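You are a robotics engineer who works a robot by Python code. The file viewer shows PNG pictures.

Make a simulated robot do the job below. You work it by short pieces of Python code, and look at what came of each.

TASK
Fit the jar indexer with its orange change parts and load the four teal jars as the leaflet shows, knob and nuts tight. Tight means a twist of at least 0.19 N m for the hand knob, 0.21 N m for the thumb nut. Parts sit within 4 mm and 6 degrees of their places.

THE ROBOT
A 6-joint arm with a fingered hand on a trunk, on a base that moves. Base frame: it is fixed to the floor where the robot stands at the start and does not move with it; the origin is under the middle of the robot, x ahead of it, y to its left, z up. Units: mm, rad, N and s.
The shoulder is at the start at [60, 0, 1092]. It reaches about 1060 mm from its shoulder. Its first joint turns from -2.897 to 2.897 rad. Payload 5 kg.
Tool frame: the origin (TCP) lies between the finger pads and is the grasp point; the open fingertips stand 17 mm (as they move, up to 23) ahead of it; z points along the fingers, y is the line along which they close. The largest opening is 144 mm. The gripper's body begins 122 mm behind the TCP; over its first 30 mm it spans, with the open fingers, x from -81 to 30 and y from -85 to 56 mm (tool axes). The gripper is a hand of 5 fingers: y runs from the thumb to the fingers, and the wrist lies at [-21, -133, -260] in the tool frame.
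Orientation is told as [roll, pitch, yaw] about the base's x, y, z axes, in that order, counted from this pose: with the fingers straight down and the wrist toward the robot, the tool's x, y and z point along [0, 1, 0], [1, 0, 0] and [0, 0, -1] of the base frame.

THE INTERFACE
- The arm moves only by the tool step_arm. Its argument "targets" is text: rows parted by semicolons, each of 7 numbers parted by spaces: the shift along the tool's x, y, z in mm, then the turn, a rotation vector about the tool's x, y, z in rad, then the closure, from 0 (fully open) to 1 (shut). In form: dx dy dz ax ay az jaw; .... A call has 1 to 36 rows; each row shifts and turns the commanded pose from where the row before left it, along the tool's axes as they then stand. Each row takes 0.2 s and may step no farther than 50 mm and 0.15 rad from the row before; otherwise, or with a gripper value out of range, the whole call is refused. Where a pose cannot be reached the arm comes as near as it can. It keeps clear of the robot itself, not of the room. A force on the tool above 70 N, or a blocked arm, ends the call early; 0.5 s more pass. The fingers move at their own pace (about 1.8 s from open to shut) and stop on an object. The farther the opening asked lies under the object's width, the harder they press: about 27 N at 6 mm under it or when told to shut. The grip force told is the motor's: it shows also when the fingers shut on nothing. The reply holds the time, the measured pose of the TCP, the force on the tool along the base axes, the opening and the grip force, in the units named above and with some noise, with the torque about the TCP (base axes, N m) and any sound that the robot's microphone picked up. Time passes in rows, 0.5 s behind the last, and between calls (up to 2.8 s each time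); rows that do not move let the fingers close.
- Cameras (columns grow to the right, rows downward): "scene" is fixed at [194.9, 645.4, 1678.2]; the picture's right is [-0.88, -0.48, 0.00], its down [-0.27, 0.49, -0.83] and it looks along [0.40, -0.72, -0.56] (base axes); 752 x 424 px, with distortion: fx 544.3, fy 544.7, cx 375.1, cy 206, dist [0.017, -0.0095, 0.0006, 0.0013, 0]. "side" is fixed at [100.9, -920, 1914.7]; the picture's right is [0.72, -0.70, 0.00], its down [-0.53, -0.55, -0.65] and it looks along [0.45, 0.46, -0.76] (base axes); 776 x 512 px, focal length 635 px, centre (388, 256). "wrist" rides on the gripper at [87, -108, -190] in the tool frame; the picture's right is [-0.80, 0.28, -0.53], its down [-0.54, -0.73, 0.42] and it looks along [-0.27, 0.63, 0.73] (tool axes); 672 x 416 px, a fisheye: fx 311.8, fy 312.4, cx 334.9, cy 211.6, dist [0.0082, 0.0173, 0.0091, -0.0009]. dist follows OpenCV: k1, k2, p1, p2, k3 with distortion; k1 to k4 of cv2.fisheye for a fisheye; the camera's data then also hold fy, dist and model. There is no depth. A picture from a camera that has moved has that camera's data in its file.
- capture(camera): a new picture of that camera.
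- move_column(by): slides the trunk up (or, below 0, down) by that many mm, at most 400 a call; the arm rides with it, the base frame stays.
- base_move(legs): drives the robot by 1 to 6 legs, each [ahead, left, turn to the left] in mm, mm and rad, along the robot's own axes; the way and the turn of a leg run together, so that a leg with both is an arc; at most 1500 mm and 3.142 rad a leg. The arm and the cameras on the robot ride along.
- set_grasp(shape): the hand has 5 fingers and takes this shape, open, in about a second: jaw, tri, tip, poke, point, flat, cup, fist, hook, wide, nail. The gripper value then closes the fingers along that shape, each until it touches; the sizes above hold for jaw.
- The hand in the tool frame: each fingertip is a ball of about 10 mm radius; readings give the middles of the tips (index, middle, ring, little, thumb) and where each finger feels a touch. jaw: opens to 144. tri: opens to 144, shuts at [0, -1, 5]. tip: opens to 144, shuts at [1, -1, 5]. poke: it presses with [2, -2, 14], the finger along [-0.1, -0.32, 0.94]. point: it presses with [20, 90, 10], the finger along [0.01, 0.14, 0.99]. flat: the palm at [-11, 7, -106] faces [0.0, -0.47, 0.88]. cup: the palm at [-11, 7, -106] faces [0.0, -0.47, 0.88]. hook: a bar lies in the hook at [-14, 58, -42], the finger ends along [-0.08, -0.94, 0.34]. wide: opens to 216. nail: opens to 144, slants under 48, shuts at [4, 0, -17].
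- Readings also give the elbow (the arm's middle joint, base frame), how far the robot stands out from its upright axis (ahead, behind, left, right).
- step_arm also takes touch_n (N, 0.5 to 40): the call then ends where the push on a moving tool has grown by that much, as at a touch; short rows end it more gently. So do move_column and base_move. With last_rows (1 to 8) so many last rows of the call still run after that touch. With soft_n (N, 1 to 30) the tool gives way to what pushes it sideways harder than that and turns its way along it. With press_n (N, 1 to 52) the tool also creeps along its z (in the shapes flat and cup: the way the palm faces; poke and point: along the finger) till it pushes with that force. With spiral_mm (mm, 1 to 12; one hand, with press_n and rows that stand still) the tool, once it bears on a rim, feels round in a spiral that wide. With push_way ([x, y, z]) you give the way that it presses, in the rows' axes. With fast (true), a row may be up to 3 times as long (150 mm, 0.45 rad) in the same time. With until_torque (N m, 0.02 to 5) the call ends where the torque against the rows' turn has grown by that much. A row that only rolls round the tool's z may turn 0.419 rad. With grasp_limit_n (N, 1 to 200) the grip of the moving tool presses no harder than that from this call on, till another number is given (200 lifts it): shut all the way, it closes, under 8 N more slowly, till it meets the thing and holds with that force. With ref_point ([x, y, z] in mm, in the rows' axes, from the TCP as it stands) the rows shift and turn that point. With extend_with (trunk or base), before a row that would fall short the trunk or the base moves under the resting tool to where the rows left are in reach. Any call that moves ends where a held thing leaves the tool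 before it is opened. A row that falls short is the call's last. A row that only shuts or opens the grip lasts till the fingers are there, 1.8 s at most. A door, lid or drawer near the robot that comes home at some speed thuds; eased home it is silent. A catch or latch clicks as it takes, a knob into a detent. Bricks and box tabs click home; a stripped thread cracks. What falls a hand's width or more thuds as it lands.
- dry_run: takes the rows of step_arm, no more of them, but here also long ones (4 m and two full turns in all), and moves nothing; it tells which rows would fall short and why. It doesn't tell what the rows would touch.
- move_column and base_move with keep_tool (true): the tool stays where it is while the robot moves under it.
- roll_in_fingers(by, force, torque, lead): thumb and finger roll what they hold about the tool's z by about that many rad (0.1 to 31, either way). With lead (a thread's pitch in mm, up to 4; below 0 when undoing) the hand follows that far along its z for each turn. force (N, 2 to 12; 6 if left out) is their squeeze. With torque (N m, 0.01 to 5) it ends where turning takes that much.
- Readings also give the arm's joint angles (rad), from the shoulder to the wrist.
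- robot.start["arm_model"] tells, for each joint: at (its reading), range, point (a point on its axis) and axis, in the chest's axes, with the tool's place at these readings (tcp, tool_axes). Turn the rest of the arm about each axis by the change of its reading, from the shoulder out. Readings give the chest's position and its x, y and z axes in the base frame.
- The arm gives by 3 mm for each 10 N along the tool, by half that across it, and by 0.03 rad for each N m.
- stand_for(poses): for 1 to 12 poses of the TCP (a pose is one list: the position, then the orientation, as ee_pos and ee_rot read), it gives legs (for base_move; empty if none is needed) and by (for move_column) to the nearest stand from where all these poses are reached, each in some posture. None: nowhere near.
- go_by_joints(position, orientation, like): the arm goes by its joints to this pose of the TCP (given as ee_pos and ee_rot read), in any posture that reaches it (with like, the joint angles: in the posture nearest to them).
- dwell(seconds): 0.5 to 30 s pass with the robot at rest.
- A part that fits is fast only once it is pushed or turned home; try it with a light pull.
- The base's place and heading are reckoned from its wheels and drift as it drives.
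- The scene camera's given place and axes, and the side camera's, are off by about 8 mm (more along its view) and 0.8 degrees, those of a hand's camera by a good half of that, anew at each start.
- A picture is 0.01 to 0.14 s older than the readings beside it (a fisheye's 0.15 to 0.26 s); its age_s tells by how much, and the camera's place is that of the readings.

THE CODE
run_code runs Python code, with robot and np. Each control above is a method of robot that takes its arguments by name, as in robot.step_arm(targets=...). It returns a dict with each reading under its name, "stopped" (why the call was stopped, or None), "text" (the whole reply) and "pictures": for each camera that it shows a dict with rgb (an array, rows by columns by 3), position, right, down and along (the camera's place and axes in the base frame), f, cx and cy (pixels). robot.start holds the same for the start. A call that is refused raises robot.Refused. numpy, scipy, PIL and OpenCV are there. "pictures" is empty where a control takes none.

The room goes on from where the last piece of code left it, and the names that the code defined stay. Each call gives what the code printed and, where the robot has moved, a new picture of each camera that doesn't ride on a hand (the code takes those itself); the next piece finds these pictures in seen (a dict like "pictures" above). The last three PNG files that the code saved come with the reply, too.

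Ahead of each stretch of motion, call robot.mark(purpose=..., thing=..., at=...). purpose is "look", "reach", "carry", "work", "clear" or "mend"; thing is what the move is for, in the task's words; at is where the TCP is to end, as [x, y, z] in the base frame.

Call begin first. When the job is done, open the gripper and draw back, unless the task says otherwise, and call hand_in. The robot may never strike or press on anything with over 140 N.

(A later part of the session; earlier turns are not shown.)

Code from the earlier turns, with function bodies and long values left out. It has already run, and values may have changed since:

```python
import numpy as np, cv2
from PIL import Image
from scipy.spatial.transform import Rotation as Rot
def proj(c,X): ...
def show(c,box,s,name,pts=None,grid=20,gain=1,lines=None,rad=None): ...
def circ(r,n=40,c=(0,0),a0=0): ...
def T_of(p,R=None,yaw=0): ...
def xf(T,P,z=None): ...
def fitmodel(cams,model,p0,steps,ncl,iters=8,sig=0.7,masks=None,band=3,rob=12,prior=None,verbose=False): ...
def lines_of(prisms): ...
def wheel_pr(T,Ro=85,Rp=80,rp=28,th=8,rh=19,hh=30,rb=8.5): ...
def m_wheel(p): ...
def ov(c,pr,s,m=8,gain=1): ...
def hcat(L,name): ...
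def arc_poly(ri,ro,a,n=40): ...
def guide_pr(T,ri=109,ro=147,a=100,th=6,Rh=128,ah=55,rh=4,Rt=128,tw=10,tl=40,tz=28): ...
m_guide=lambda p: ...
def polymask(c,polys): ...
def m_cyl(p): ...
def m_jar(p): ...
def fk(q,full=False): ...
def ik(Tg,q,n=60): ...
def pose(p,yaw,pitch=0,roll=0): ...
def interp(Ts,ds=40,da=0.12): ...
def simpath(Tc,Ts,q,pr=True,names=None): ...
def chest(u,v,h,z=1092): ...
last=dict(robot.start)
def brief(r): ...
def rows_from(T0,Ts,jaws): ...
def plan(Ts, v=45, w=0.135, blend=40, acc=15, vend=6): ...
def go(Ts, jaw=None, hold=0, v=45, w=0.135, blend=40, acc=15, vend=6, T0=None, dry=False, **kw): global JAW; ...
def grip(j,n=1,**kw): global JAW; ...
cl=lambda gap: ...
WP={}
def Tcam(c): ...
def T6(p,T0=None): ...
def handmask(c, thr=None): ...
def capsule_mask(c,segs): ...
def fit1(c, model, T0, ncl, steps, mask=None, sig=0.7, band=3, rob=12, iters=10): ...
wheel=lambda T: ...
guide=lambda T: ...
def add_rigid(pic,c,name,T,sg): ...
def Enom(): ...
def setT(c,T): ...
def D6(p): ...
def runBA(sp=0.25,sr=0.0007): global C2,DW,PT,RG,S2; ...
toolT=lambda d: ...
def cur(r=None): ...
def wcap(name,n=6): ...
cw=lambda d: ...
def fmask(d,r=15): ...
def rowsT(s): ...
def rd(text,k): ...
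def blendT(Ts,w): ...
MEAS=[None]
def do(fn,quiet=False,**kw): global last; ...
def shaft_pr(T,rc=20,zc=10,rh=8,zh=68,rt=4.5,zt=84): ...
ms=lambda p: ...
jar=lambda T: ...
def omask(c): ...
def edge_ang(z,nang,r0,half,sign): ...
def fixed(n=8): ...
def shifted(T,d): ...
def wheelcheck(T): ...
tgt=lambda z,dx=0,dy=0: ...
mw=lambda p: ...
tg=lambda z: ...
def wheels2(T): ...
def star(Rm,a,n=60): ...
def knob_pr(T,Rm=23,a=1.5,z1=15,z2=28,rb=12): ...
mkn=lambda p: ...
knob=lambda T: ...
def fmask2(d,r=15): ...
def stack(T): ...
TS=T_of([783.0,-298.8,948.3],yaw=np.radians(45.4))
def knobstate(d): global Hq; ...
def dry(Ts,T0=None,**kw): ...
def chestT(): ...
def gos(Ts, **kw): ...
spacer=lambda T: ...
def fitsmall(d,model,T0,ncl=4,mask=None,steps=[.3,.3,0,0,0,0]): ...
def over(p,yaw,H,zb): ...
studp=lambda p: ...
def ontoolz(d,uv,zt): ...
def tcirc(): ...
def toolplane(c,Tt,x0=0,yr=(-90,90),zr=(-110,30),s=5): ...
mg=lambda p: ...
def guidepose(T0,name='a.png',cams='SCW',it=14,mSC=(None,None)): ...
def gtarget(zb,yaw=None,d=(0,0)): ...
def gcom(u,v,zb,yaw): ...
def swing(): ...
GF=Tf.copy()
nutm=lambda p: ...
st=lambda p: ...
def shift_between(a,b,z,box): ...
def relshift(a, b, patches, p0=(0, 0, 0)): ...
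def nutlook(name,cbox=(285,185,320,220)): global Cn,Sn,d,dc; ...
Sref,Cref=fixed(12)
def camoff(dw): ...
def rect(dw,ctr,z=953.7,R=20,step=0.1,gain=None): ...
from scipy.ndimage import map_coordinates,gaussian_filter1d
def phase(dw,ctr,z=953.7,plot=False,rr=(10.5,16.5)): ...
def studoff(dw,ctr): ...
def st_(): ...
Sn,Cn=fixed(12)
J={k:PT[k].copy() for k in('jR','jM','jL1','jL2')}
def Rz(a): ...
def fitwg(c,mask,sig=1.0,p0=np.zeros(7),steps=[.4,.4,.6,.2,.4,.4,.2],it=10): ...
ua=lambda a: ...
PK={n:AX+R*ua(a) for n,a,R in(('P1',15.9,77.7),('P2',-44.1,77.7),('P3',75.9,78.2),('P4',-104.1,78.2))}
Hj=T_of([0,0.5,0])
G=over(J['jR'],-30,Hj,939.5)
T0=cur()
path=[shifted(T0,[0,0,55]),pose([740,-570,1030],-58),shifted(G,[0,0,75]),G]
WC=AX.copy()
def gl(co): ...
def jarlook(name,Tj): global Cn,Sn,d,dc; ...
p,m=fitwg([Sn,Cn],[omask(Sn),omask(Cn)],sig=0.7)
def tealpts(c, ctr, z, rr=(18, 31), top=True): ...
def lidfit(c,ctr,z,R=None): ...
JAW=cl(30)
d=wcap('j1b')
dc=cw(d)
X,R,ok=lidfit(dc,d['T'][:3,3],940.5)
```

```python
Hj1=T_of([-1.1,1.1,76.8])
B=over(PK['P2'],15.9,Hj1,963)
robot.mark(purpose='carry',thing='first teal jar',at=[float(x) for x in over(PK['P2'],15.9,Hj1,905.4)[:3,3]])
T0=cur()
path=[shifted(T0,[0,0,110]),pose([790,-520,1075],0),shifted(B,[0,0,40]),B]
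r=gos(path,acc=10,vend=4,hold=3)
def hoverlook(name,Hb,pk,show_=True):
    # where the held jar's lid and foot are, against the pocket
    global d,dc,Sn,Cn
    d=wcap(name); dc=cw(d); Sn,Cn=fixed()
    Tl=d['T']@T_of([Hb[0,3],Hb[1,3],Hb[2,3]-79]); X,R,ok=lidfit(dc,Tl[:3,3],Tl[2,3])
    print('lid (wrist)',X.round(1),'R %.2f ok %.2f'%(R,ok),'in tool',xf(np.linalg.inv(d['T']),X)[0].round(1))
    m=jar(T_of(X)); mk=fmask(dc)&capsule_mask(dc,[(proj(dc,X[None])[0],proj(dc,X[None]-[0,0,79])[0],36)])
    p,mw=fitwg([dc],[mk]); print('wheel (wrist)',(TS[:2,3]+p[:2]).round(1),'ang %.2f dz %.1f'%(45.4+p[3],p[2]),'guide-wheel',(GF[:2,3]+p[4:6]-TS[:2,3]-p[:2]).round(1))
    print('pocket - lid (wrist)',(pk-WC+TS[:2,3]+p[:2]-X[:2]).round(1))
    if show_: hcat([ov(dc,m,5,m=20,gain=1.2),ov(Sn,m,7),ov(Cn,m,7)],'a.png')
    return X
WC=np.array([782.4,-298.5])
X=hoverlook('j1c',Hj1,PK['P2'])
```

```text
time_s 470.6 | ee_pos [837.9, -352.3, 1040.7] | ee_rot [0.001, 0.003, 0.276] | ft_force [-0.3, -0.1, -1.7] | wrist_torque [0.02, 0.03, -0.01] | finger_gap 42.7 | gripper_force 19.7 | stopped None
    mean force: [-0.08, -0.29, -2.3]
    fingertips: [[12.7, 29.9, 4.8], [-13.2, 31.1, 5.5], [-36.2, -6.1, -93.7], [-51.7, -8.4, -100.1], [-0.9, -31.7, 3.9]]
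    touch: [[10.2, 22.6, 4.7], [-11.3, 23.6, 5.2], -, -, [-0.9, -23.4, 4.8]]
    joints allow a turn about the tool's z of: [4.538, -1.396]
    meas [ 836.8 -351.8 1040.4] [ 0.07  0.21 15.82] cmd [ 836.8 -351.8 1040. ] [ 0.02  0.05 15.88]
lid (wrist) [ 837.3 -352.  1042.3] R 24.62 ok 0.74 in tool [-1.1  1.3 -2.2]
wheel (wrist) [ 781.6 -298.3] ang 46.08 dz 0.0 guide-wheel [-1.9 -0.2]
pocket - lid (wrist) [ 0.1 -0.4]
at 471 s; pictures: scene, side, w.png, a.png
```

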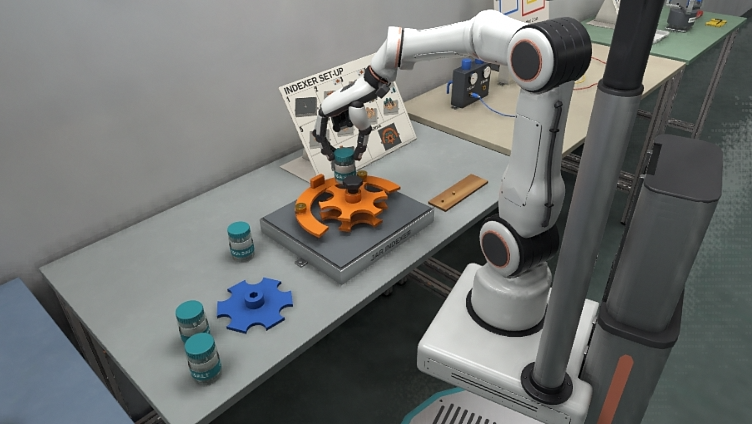

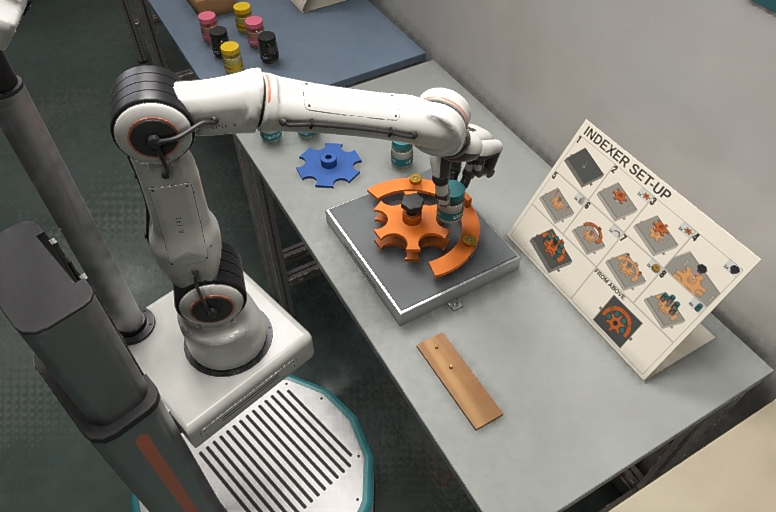

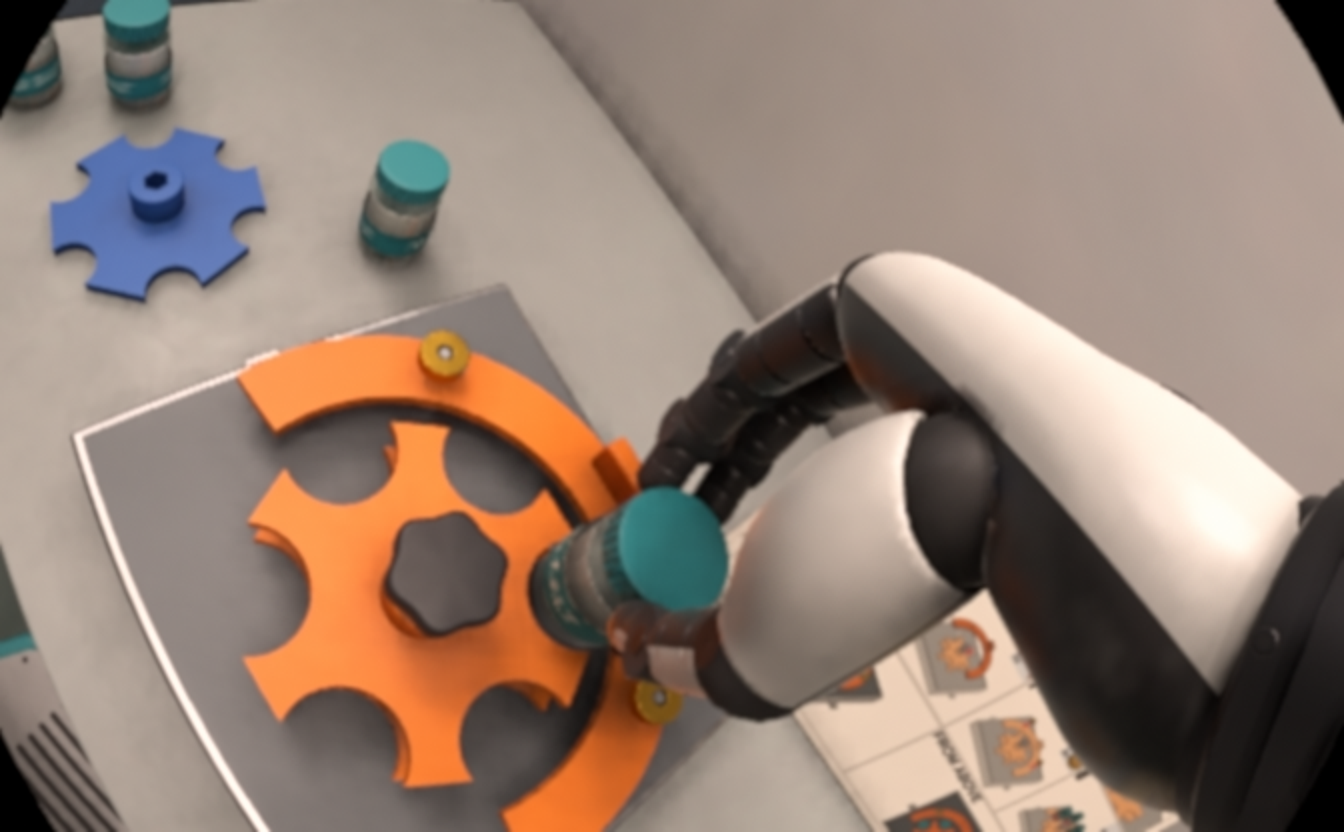

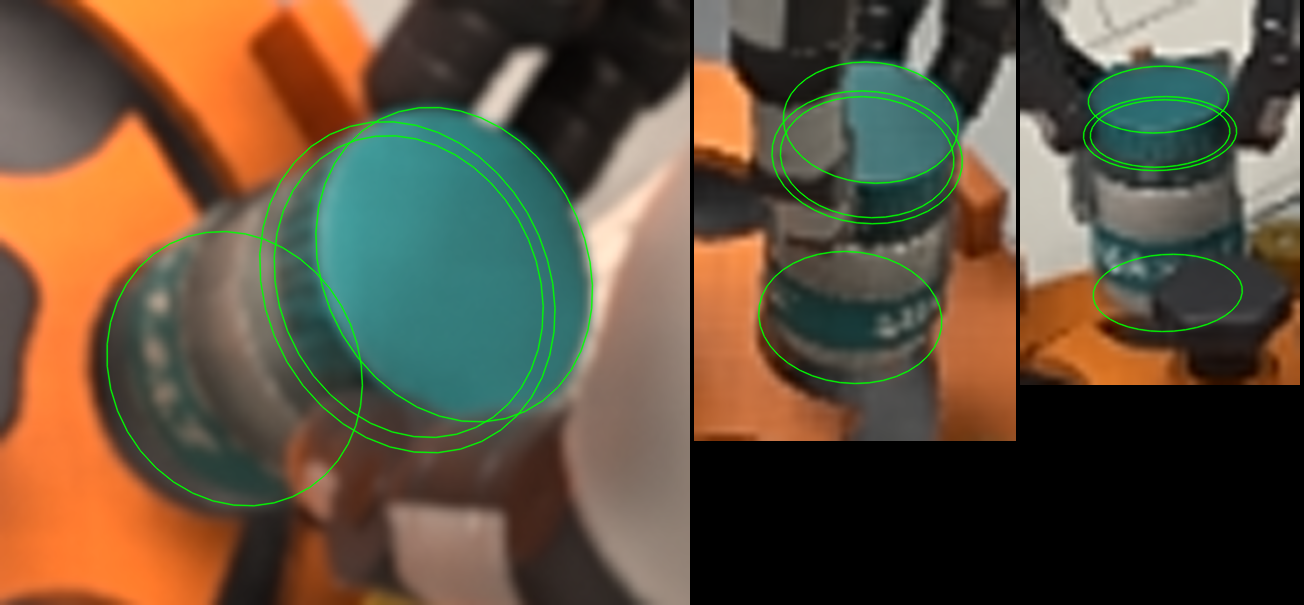

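```python
from scipy.optimize import least_squares
def cylimg(c,Tj,th,zs,r=27.0):
    TH,Z=np.meshgrid(th,zs); P=xf(Tj,np.c_[r*np.cos(TH.ravel()),r*np.sin(TH.ravel()),Z.ravel()]); uv=proj(c,P); I=np.asarray(c['rgb'],float)
    return np.stack([map_coordinates(I[...,k],uv.T[::-1],order=1,mode='nearest') for k in range(3)],-1).reshape(len(zs),len(th),3)
def facing(c,X): v=c['position']-X; return np.arctan2(v[1],v[0])
ca=cw(WP['j1a']); Xa=lidfit(ca,J['jR'],940.5-0.8)[0]
zs=np.arange(0,-85,-0.25); A_=[]
for c_,X_ in((ca,Xa),(dc,X)):
    A_.append(np.clip(cylimg(c_,T_of(X_),facing(c_,X_)+np.radians(np.arange(-100,100,0.5)),zs)*1.3,0,255).astype(np.uint8))
for c_ in(Sn,Cn):
    A_.append(np.clip(cylimg(c_,T_of(X),facing(c_,X)+np.radians(np.arange(-100,100,0.5)),zs)*1.3,0,255).astype(np.uint8))
B_=[np.clip(cylimg(c_,T_of(X_),facing(c_,X_)+np.radians(np.arange(-100,100,0.5)),zs)*1.3,0,255).astype(np.uint8) for c_,X_ in((Sref,J['jR']),(Cn,J['jM']))]
Image.fromarray(np.vstack([np.hstack([A_[0],B_[0],B_[1]]),np.hstack(A_[1:])])).save('a.png')
```

```text
at 471 s; pictures: a.png
```

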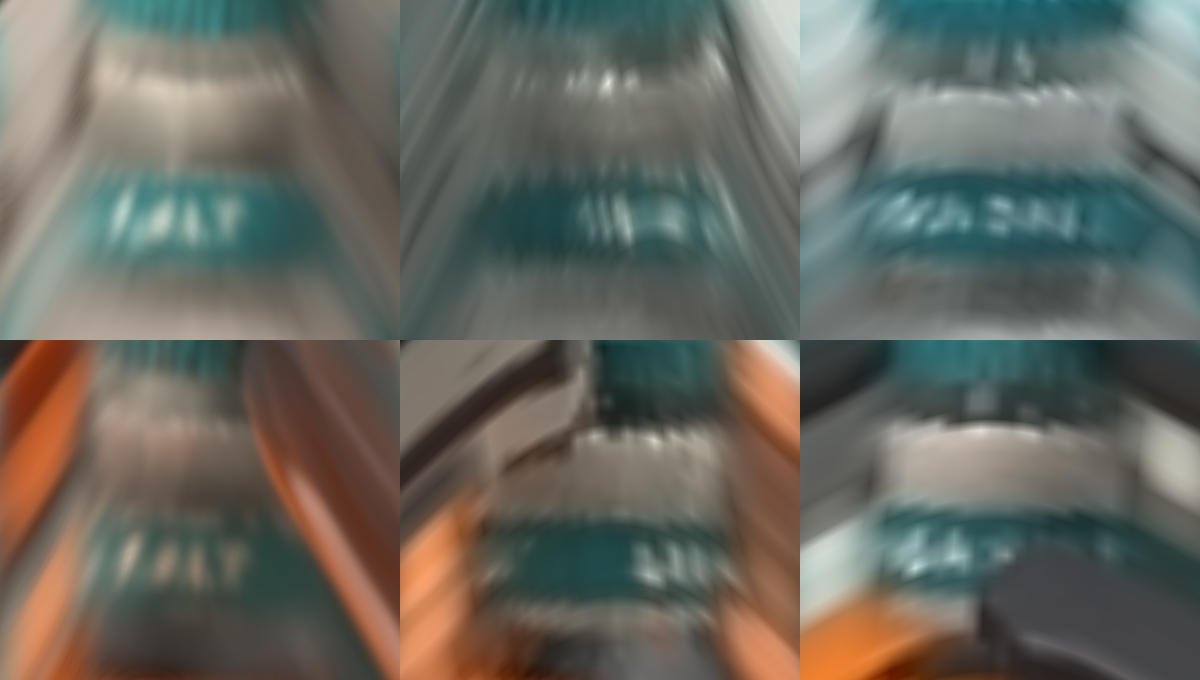

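```python
def teal(S): return ((S[...,1]+S[...,2])/2-S[...,0])/(S.sum(-1)/3+15)
def sil(c,X,zlo,zhi,pr=None):
    a=facing(c,X); n=np.array([-np.sin(a),np.cos(a),0]); f=np.array([np.cos(a),np.sin(a),0]); s=np.arange(-36,36.01,0.2); I=np.asarray(c['rgb'],float); out=[]
    for z in np.linspace(zlo,zhi,5):
        P=X+np.outer(s,n)+[0,0,z]+np.outer(np.sqrt(np.clip(26**2-s**2,0,None))*0.6,f); uv=proj(c,P)
        out.append(np.stack([map_coordinates(I[...,k],uv.T[::-1],order=3) for k in range(3)],-1))
    S=np.mean(out,0); t=teal(S); g=gaussian_filter1d(t,5,order=1); L_=(s<-18); R_=(s>18)
    def pk(g,m): w=np.clip(g*m-0.6*(g*m).max(),0,None); return (w*s).sum()/w.sum()
    l,r_=pk(g,L_),pk(-g,R_); return np.round([l,r_,(l+r_)/2],1),n[:2].round(2)
for nm,c_,X_ in(('S held',Sn,X),('C held',Cn,X),('W held',dc,X),('W stand',ca,Xa),('S stand',Sref,J['jR']),('S jM',Sref,J['jM']),('C jM',Cn,J['jM'])):
    print(nm,'lid',sil(c_,X_,-6,-3)[0],'label',*sil(c_,X_,-58,-52))
```

```text
S held lid [-31.   23.2  -3.9] label [-23.4  25.1   0.8] [ 0.61 -0.79]
C held lid [-24.2  22.3  -0.9] label [-25.1  27.8   1.3] [-0.84 -0.54]
W held lid [-24.4  23.1  -0.7] label [-28.3  18.7  -4.8] [-0.39 -0.92]
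W stand lid [-23.7  24.6   0.5] label [-25.2  25.   -0.1] [-0.92 -0.39]
S stand lid [-25.7  24.4  -0.6] label [-29.1  25.8  -1.6] [ 0.3  -0.95]
S jM lid [-23.9  23.8  -0. ] label [-25.5  24.9  -0.3] [ 0.7  -0.72]
C jM lid [-23.8  24.4   0.3] label [-26.4  26.8   0.2] [-0.69 -0.72]
at 471 s; pictures: none, as the robot has not moved
```

```python
def lower(shift,foot,z_end,step=4.0,tn=4):
    T0=cur(); Rw=Rot.from_rotvec([foot[1]/79,-foot[0]/79,0]); P=[]
    D=T0[2,3]-z_end; zs_=[2.0]
    while zs_[-1]<D: zs_.append(zs_[-1]+(step if zs_[-1]<D-9 else 1.6))
    for z in zs_:
        f=min(1,z/6); P.append(T_of(T0[:3,3]+[shift[0]*f,shift[1]*f,-z],Rot.from_rotvec(Rw.as_rotvec()*f).as_matrix()@T0[:3,:3]))
    return do('step_arm',targets=rows_from(T0,P,[JAW]*len(P)),touch_n=tn)
r=lower((0.1,-0.3),(0.7,1.6),905.4+76.8-3.5)
d=wcap('j1d'); Sn,Cn=fixed(); hcat([show(Sn,(400,170,490,260),7,None,grid=0),show(Cn,(300,130,390,220),7,None,grid=0)],'a.png')
```

```text
time_s 474.7 | ee_pos [836.5, -352.9, 984.8] | ee_rot [0.016, -0.014, 0.276] | ft_force [0.3, 0.4, -1.1] | wrist_torque [-0.03, 0.01, -0.02] | finger_gap 43.1 | gripper_force 20.0 | stopped stopped in row 18: the force on the tool changed by as much as was asked; the commanded pose now lies on the row's line, as far along as the tool got
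    fingertips: [[12.0, 29.6, 5.5], [-13.0, 30.8, 5.0], [-36.2, -6.1, -93.7], [-51.7, -8.4, -100.1], [0.7, -32.2, 3.5]]
    touch: [[9.7, 23.1, 4.7], [-11.5, 22.3, 4.8], -, -, [-0.6, -24.5, 3.8]]
    joints allow a turn about the tool's z of: [0.349, -1.396]
    stopped in row 18: the force on the tool changed by as much as was asked; the commanded pose now lies on the row's line, as far along as the tool got
    meas [ 835.7 -352.6  984.6] [ 0.89 -0.84 15.88] cmd [ 835.7 -352.6  984.6] [ 0.89 -0.84 15.88]
at 475 s; pictures: scene, side, w.png, a.png
```

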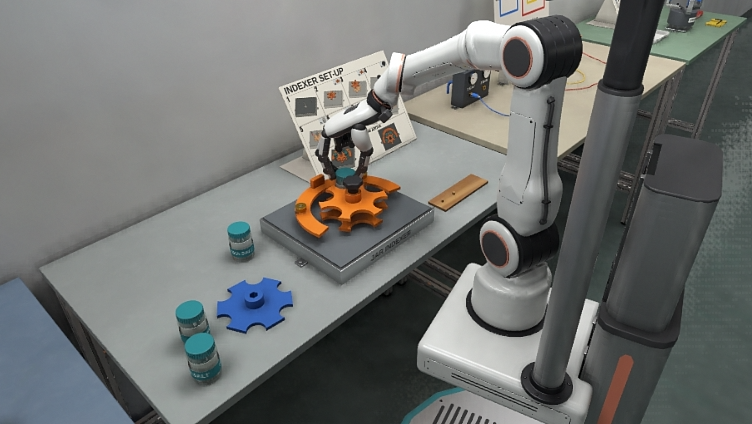

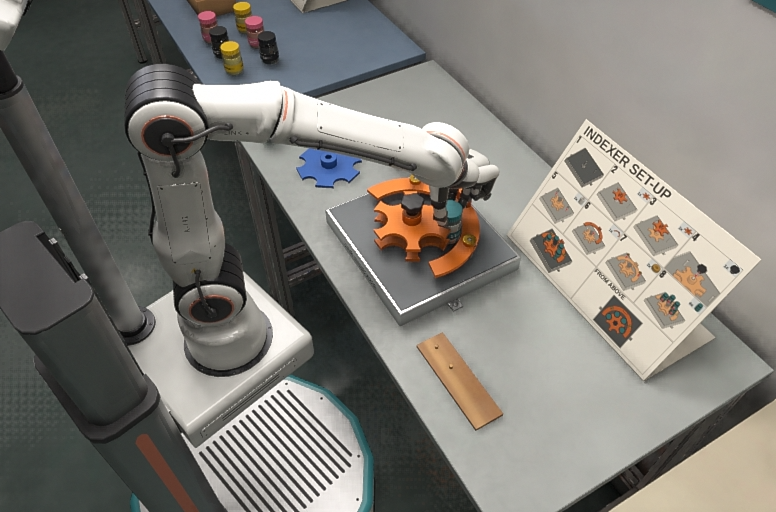

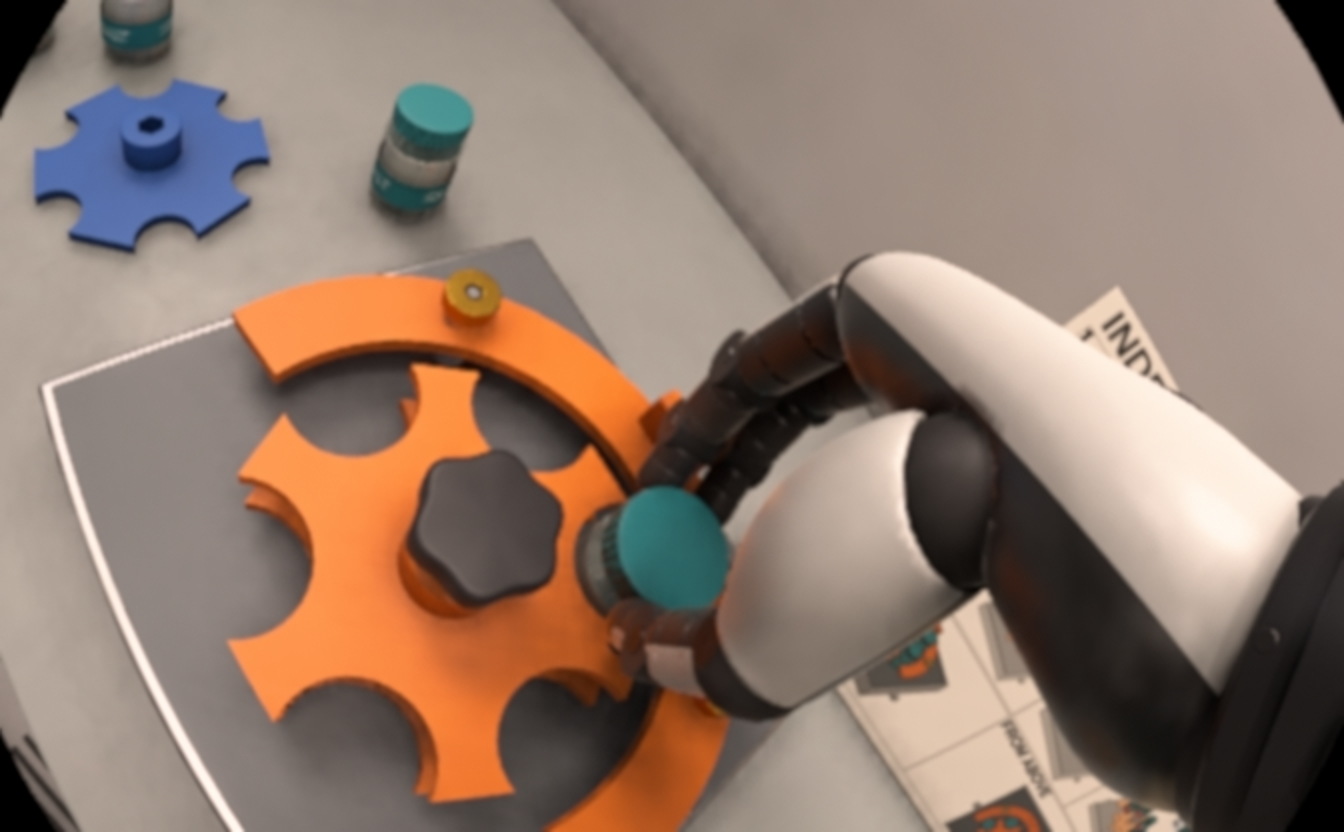

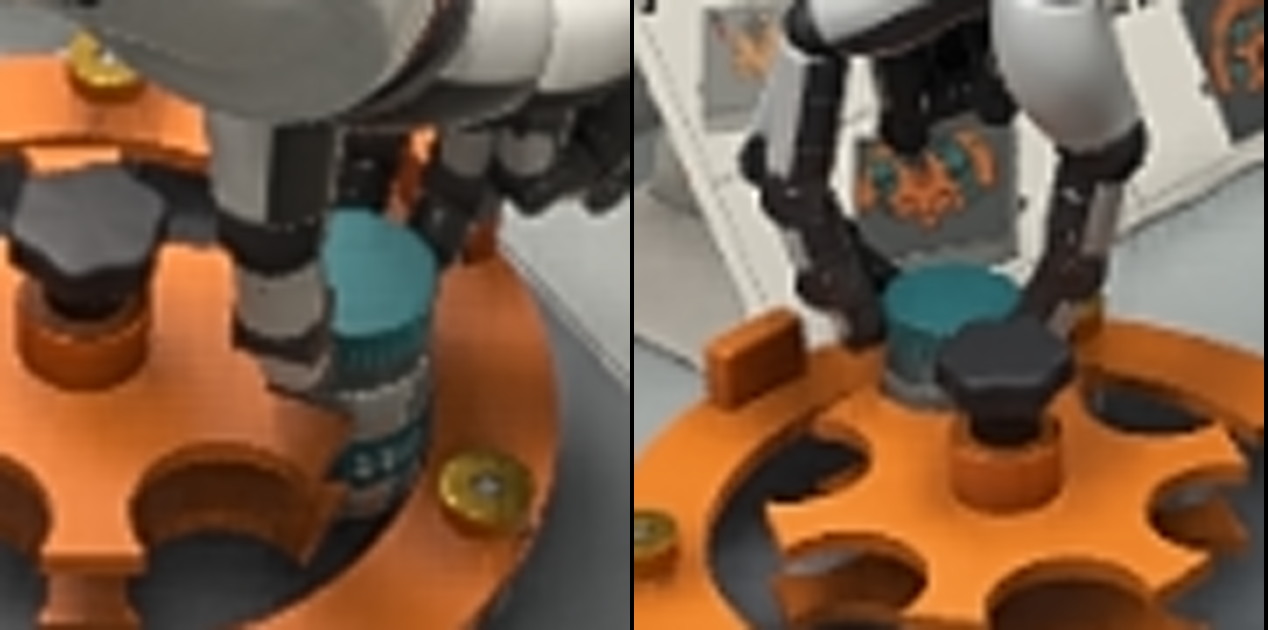

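```python
def release(thing):
    global JAW
    robot.mark(purpose='clear',thing=thing,at=[float(x) for x in shifted(cur(),[0,0,50])[:3,3]])
    JAW=cl(57); return do('step_arm',targets='0 0 0.8 0 0 0 %.4f; 0 0 0 0 0 0 %.4f'%(cl(46),JAW))
def lidoff(name,Jp):
    global d,dc
    d=wcap(name); dc=cw(d); zt=np.mean([MEAS[0][2,3],d['T'][2,3],cur()[2,3]])-940.5
    X,R,ok=lidfit(dc,Jp,d['T'][2,3]-zt); o=xf(np.linalg.inv(d['T']),X)[0]; print('lid',X.round(1),'R %.2f ok %.2f'%(R,ok),'in tool',o.round(1))
    hcat([ov(dc,jar(T_of(X)),5,m=20)],'a.png'); return o,R,ok
def closeon(o):
    global JAW
    JAW=cl(30); s=(o[:2]-[-0.3,1.3])*0.85
    r=do('step_arm',targets='%.2f %.2f 0 0 0 0 %.4f; %.2f %.2f 0 0 0 0 %.4f; 0 0 0 0 0 0 %.4f; 0 0 0 0 0 0 %.4f; 0 0 0 0 0 0 %.4f'%(s[0]/2,s[1]/2,cl(60),s[0]/2,s[1]/2,cl(55),JAW,JAW,JAW),grasp_limit_n=20,quiet=True)
    return st_()
G=over(J['jM'],-22,Hj,938.8)
T0=cur()
path=[shifted(T0,[0,0,60]),pose([925,-200,1045],-5),shifted(G,[0,0,75]),G]
B=over(PK['P1'],-44.1,Hj1,963)
q=simpath(chestT(),[T0]+path+[shifted(G,[0,0,120]),shifted(B,[0,0,30]),B,shifted(B,[0,0,-57])],np.array(last['joint angles']))
r=release('first teal jar')
robot.mark(purpose='reach',thing='second teal jar',at=[float(x) for x in G[:3,3]])
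path[0]=pose(cur()[:3,3]+[0,0,62],15.9)
r=gos(path,jaw=[cl(58),cl(64),cl(64),cl(64)],acc=12,vend=4,w=0.12,hold=2)
o,R,ok=lidoff('j2a',J['jM'])
```

```text
0 err 0.0 smin 0.33 dq 0.07 [ 0.53 -0.11  2.01  0.36  1.01 -1.39] elbow [ 363. -214. 1398.]
1 err 0.1 smin 0.25 dq 0.30 [-0.01 -0.04  1.93 -0.28  0.71 -0.02] elbow [ 388. -214. 1397.]
2 err 0.1 smin 0.26 dq 0.26 [-0.32  0.17  1.77 -0.83  0.9   0.8 ] elbow [ 456. -183. 1384.]
3 err 0.0 smin 0.27 dq 0.11 [-0.32  0.24  1.86 -0.9   0.74  1.01] elbow [ 480. -175. 1376.]
4 err 0.0 smin 0.30 dq 0.12 [-0.32  0.14  1.69 -0.81  1.01  0.69] elbow [ 447. -186. 1386.]
5 err 0.0 smin 0.35 dq 0.07 [-0.04 -0.17  2.   -0.87  1.08  0.78] elbow [ 340. -215. 1397.]
6 err 0.0 smin 0.34 dq 0.08 [-0.04 -0.16  2.06 -0.88  1.    0.86] elbow [ 346. -215. 1397.]
7 err 0.0 smin 0.31 dq 0.09 [-0.04 -0.1   2.15 -0.93  0.87  1.03] elbow [ 365. -214. 1398.]
time_s 476.2 | ee_pos [837.2, -352.9, 984.3] | ee_rot [0.016, -0.016, 0.278] | ft_force [0.1, -0.2, 0.4] | wrist_torque [0.0, -0.02, 0.01] | finger_gap 57.5 | gripper_force 0.2 | stopped None
    fingertips: [[12.7, 38.4, 6.2], [-11.2, 39.0, 4.6], [-36.0, -9.1, -81.4], [-52.0, -11.2, -89.9], [0.1, -40.0, 3.4]]
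    joints allow a turn about the tool's z of: [0.349, -1.396]
    meas [ 836.1 -352.7  983.6] [ 0.94 -0.89 15.86] cmd [ 835.8 -352.6  983.8] [ 0.9  -0.85 15.87]
time_s 480.2 | ee_pos [965.8, -88.2, 939.0] | ee_rot [0.0, -0.003, -0.382] | ft_force [0.3, -0.5, 0.7] | wrist_torque [0.04, 0.0, -0.02] | finger_gap 63.6 | gripper_force 0.1 | stopped None
    mean force: [0.25, -0.11, 0.01]
    fingertips: [[12.3, 42.5, 5.9], [-12.3, 42.3, 4.6], [-34.7, -10.2, -78.3], [-51.1, -11.2, -88.3], [0.7, -43.0, 3.6]]
    joints allow a turn about the tool's z of: [1.92, -0.349]
    meas [964.9 -88.2 938.9] [  0.01  -0.12 -21.91] cmd [964.8 -88.4 938.8] [  0.    -0.03 -21.98]
lid [963.4 -88.6 940.5] R 24.79 ok 0.78 in tool [-0.7 -0.4 -1.6]
at 480 s; pictures: scene, side, w.png, a.png
```

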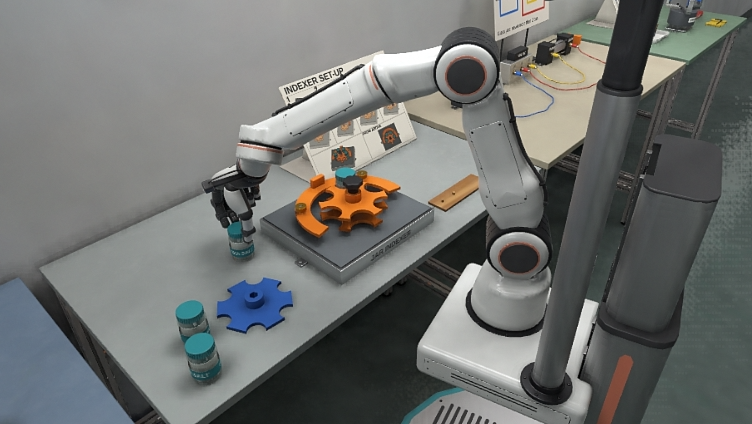

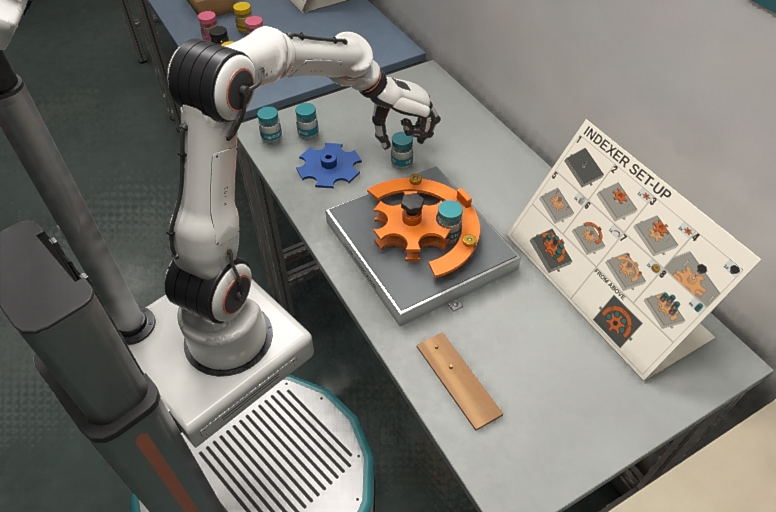

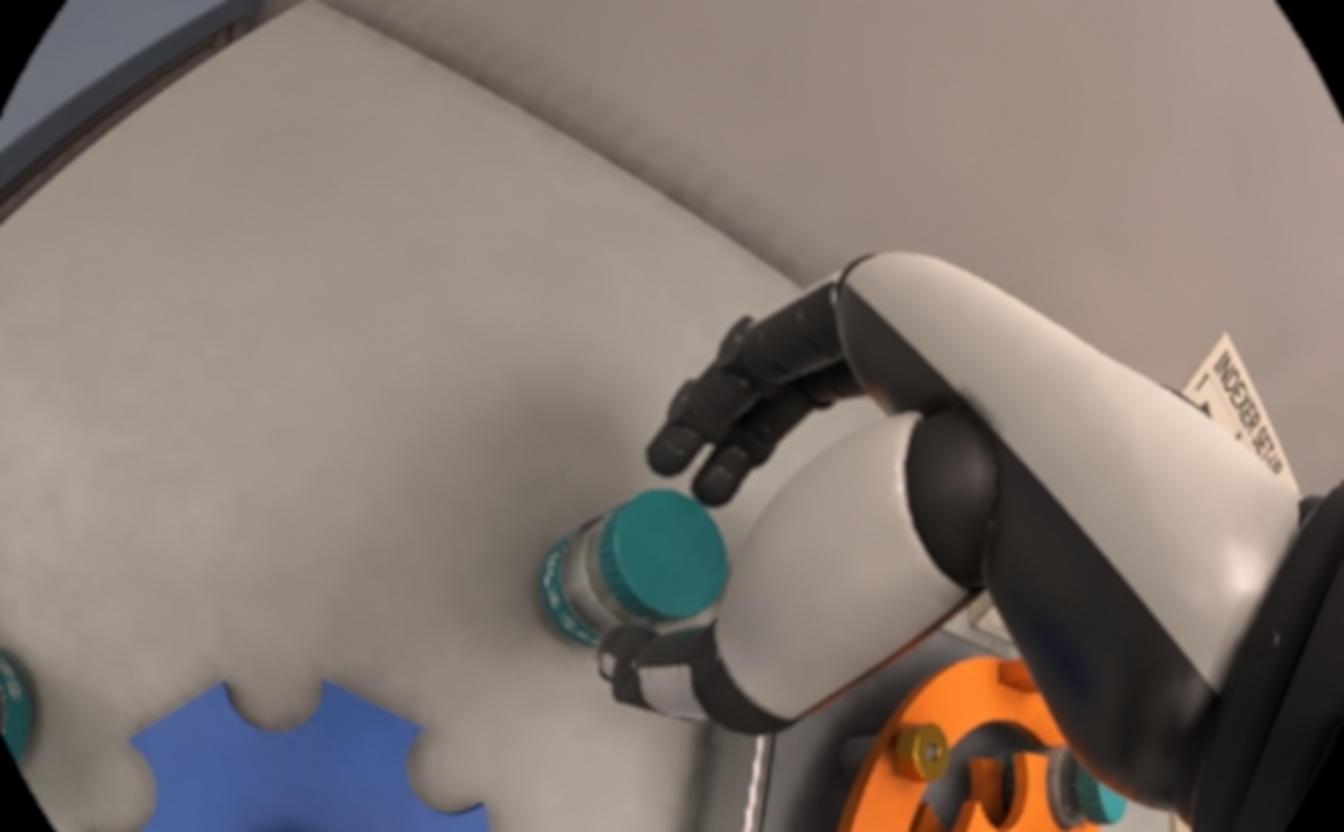

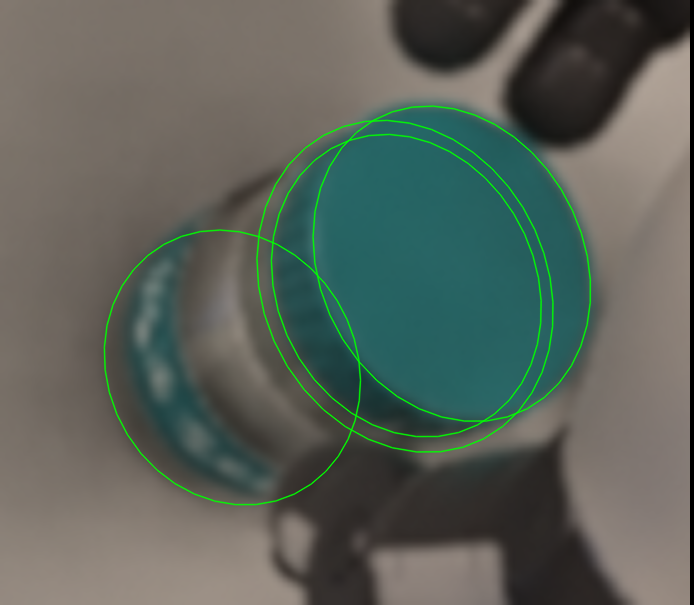

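```python
Sn,Cn=fixed()
def lidpos(X0,cams):
    m=lambda p:[(T_of(X0+p),circ(24.6),-13.5,0,1,2)]
    return X0+fitmodel(cams,m,np.zeros(3),[.4,.4,.4],3,iters=12,band=3,rob=14)
X1=np.r_[PK['P2'],984.5]; print('jar 1 lid',lidpos(X1,[Sn,Cn]).round(1),'pocket',X1.round(1))
c=closeon(o)
o2,R,ok=lidoff('j2b',J['jM'])
if 40<last['finger_gap']<47 and last['gripper_force']>12:
    Hb=T_of([(o2[0]*2+c[0])/3,(o2[1]*2+c[1])/3,o2[2]+79])
    B=over(PK['P1'],-44.1,Hb,963)
    robot.mark(purpose='carry',thing='second teal jar',at=[float(x) for x in over(PK['P1'],-44.1,Hb,905.4)[:3,3]])
    T0=cur()
    r=gos([shifted(T0,[0,0,135]),shifted(B,[0,0,38]),B],acc=10,vend=4,hold=3)
    X=hoverlook('j2c',Hb,PK['P1'])
    for nm,c_ in(('S',Sn),('C',Cn),('W',dc)): print(nm,'lid',sil(c_,X,-6,-3)[0],'label',*sil(c_,X,-58,-52))
```

```text
jar 1 lid [ 836.1 -353.9  986.8] pocket [ 838.2 -352.6  984.5]
yaw -21.9 tq [-0.05, -0.02, 0.02] F [0.5, -0.8, -0.4] gap 43.9 grip 20.0 c [1.  1.4 4.4] 24.7 D [32.9 32.9 32.5] tipx [ 13.2 -12.1   0. ] None
lid [966.9 -88.5 939.8] R 24.77 ok 0.72 in tool [ 1.   2.5 -2.3]
time_s 485.7 | ee_pos [854.1, -277.3, 1039.3] | ee_rot [-0.001, 0.002, -0.774] | ft_force [0.2, 0.0, -1.7] | wrist_torque [0.03, 0.01, -0.03] | finger_gap 43.9 | gripper_force 19.6 | stopped None
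    mean force: [-0.19, 0.06, -2.38]
    fingertips: [[13.2, 31.9, 5.8], [-12.1, 31.5, 5.0], [-35.1, -5.9, -93.1], [-53.9, -8.4, -100.9], [0.0, -31.1, 3.6]]
    touch: [[11.4, 25.3, 5.7], [-10.1, 24.6, 4.8], -, -, [0.1, -23.2, 3.3]]
    joints allow a turn about the tool's z of: [3.316, -2.618]
    meas [ 853.8 -277.1 1039.4] [ -0.08   0.16 -44.33] cmd [ 854.6 -276.6 1039.6] [ -0.02   0.04 -44.16]
lid (wrist) [ 853.7 -276.5 1041.9] R 27.09 ok 0.41 in tool [ 0.5 -0.2 -2.3]
wheel (wrist) [ 781.9 -296.9] ang 46.15 dz 2.1 guide-wheel [-1.3 -1. ]
pocket - lid (wrist) [2.9 0.9]
S lid [-22.   25.3   1.6] label [-25.3  26.6   0.6] [ 0.65 -0.76]
C lid [-24.7  25.6   0.5] label [-25.3  24.7  -0.3] [-0.81 -0.58]
W lid [-27.7  25.1  -1.3] label [-29.3  19.3  -5. ] [-0.99 -0.12]
at 486 s; pictures: scene, side, w.png, a.png
```

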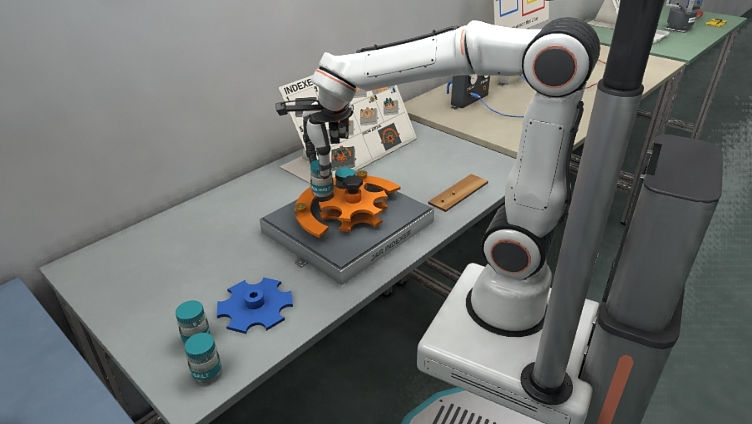

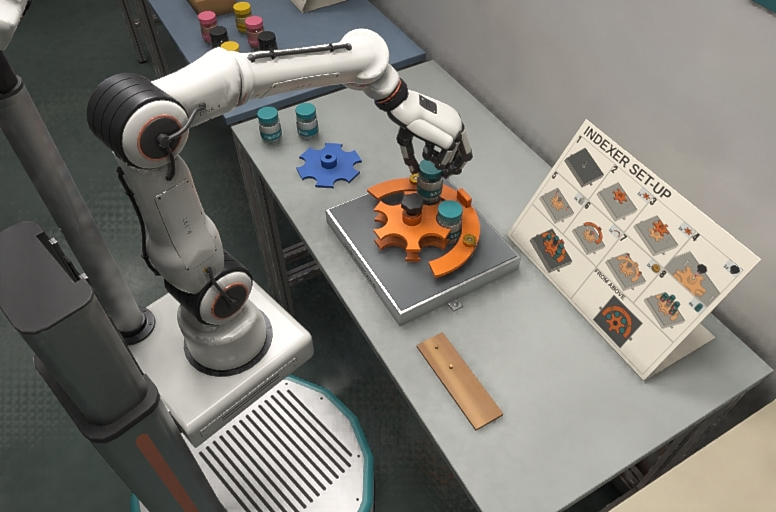

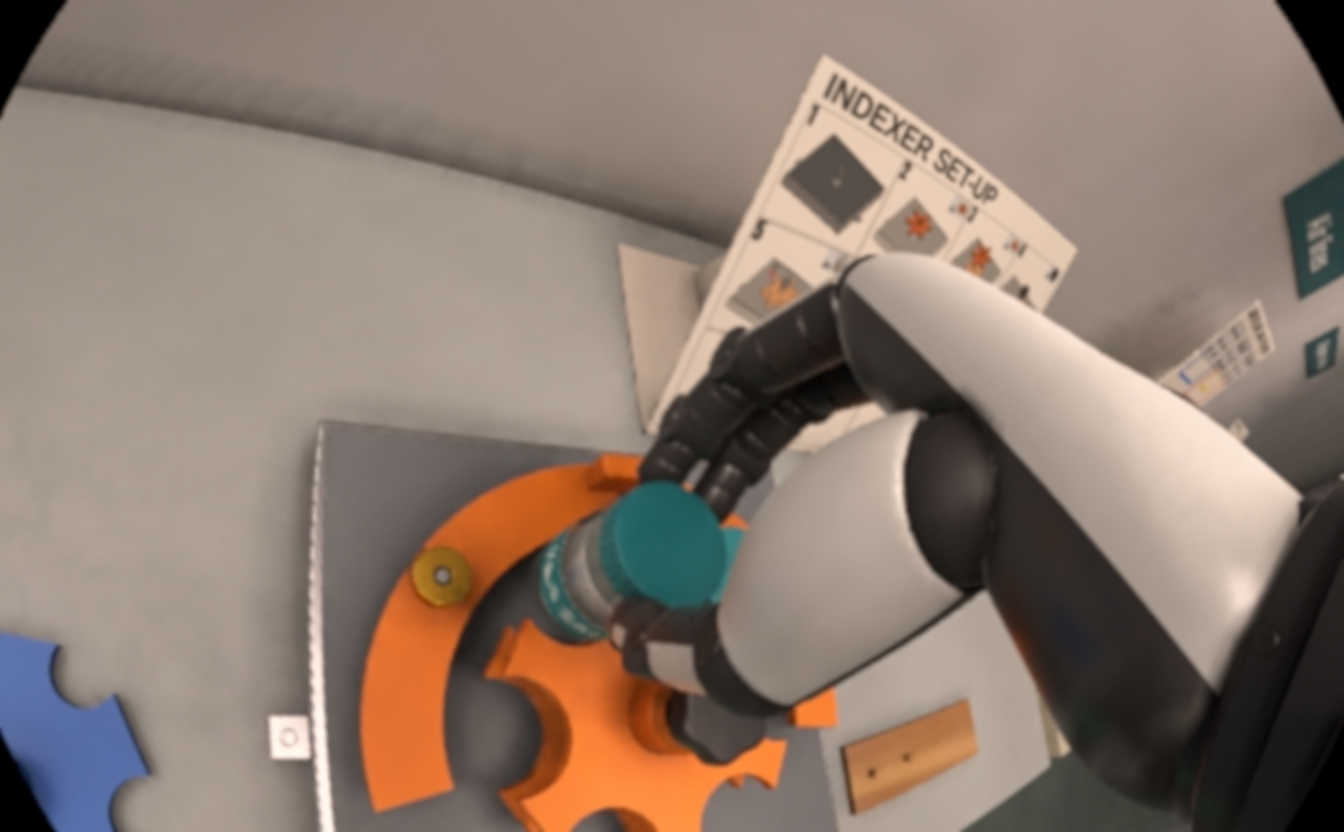

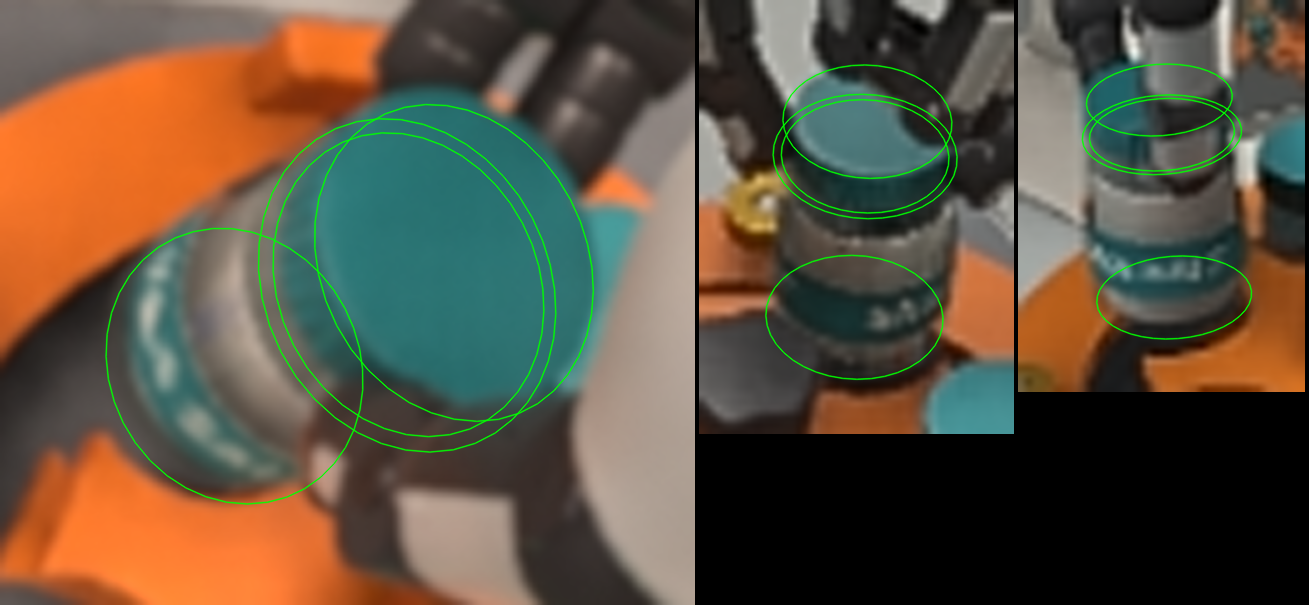

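```python
r=lower((1.3,0.2),(0,0),905.4+Hb[2,3]-3)
d=wcap('j2d'); Sn,Cn=fixed(); hcat([show(Sn,(385,155,475,245),7,None,grid=0),show(Cn,(285,135,375,225),7,None,grid=0)],'a.png')
```

```text
time_s 489.8 | ee_pos [856.4, -277.2, 984.0] | ee_rot [-0.001, 0.002, -0.774] | ft_force [0.2, 0.7, -1.0] | wrist_torque [-0.03, -0.01, -0.04] | finger_gap 43.9 | gripper_force 19.7 | stopped stopped in row 18: the force on the tool changed by as much as was asked; the commanded pose now lies on the row's line, as far along as the tool got
    fingertips: [[11.9, 31.0, 4.8], [-12.1, 31.5, 5.0], [-35.1, -5.9, -93.1], [-53.9, -8.4, -100.9], [0.0, -31.1, 3.6]]
    touch: [[10.1, 24.4, 4.8], [-9.5, 24.0, 4.5], -, -, [0.3, -23.2, 3.9]]
    joints allow a turn about the tool's z of: [3.316, -0.349]
    stopped in row 18: the force on the tool changed by as much as was asked; the commanded pose now lies on the row's line, as far along as the tool got
    meas [ 856.5 -277.1  984.3] [ -0.07   0.07 -44.29] cmd [ 856.5 -277.1  984.3] [ -0.07   0.07 -44.29]
at 490 s; pictures: scene, side, w.png, a.png
```

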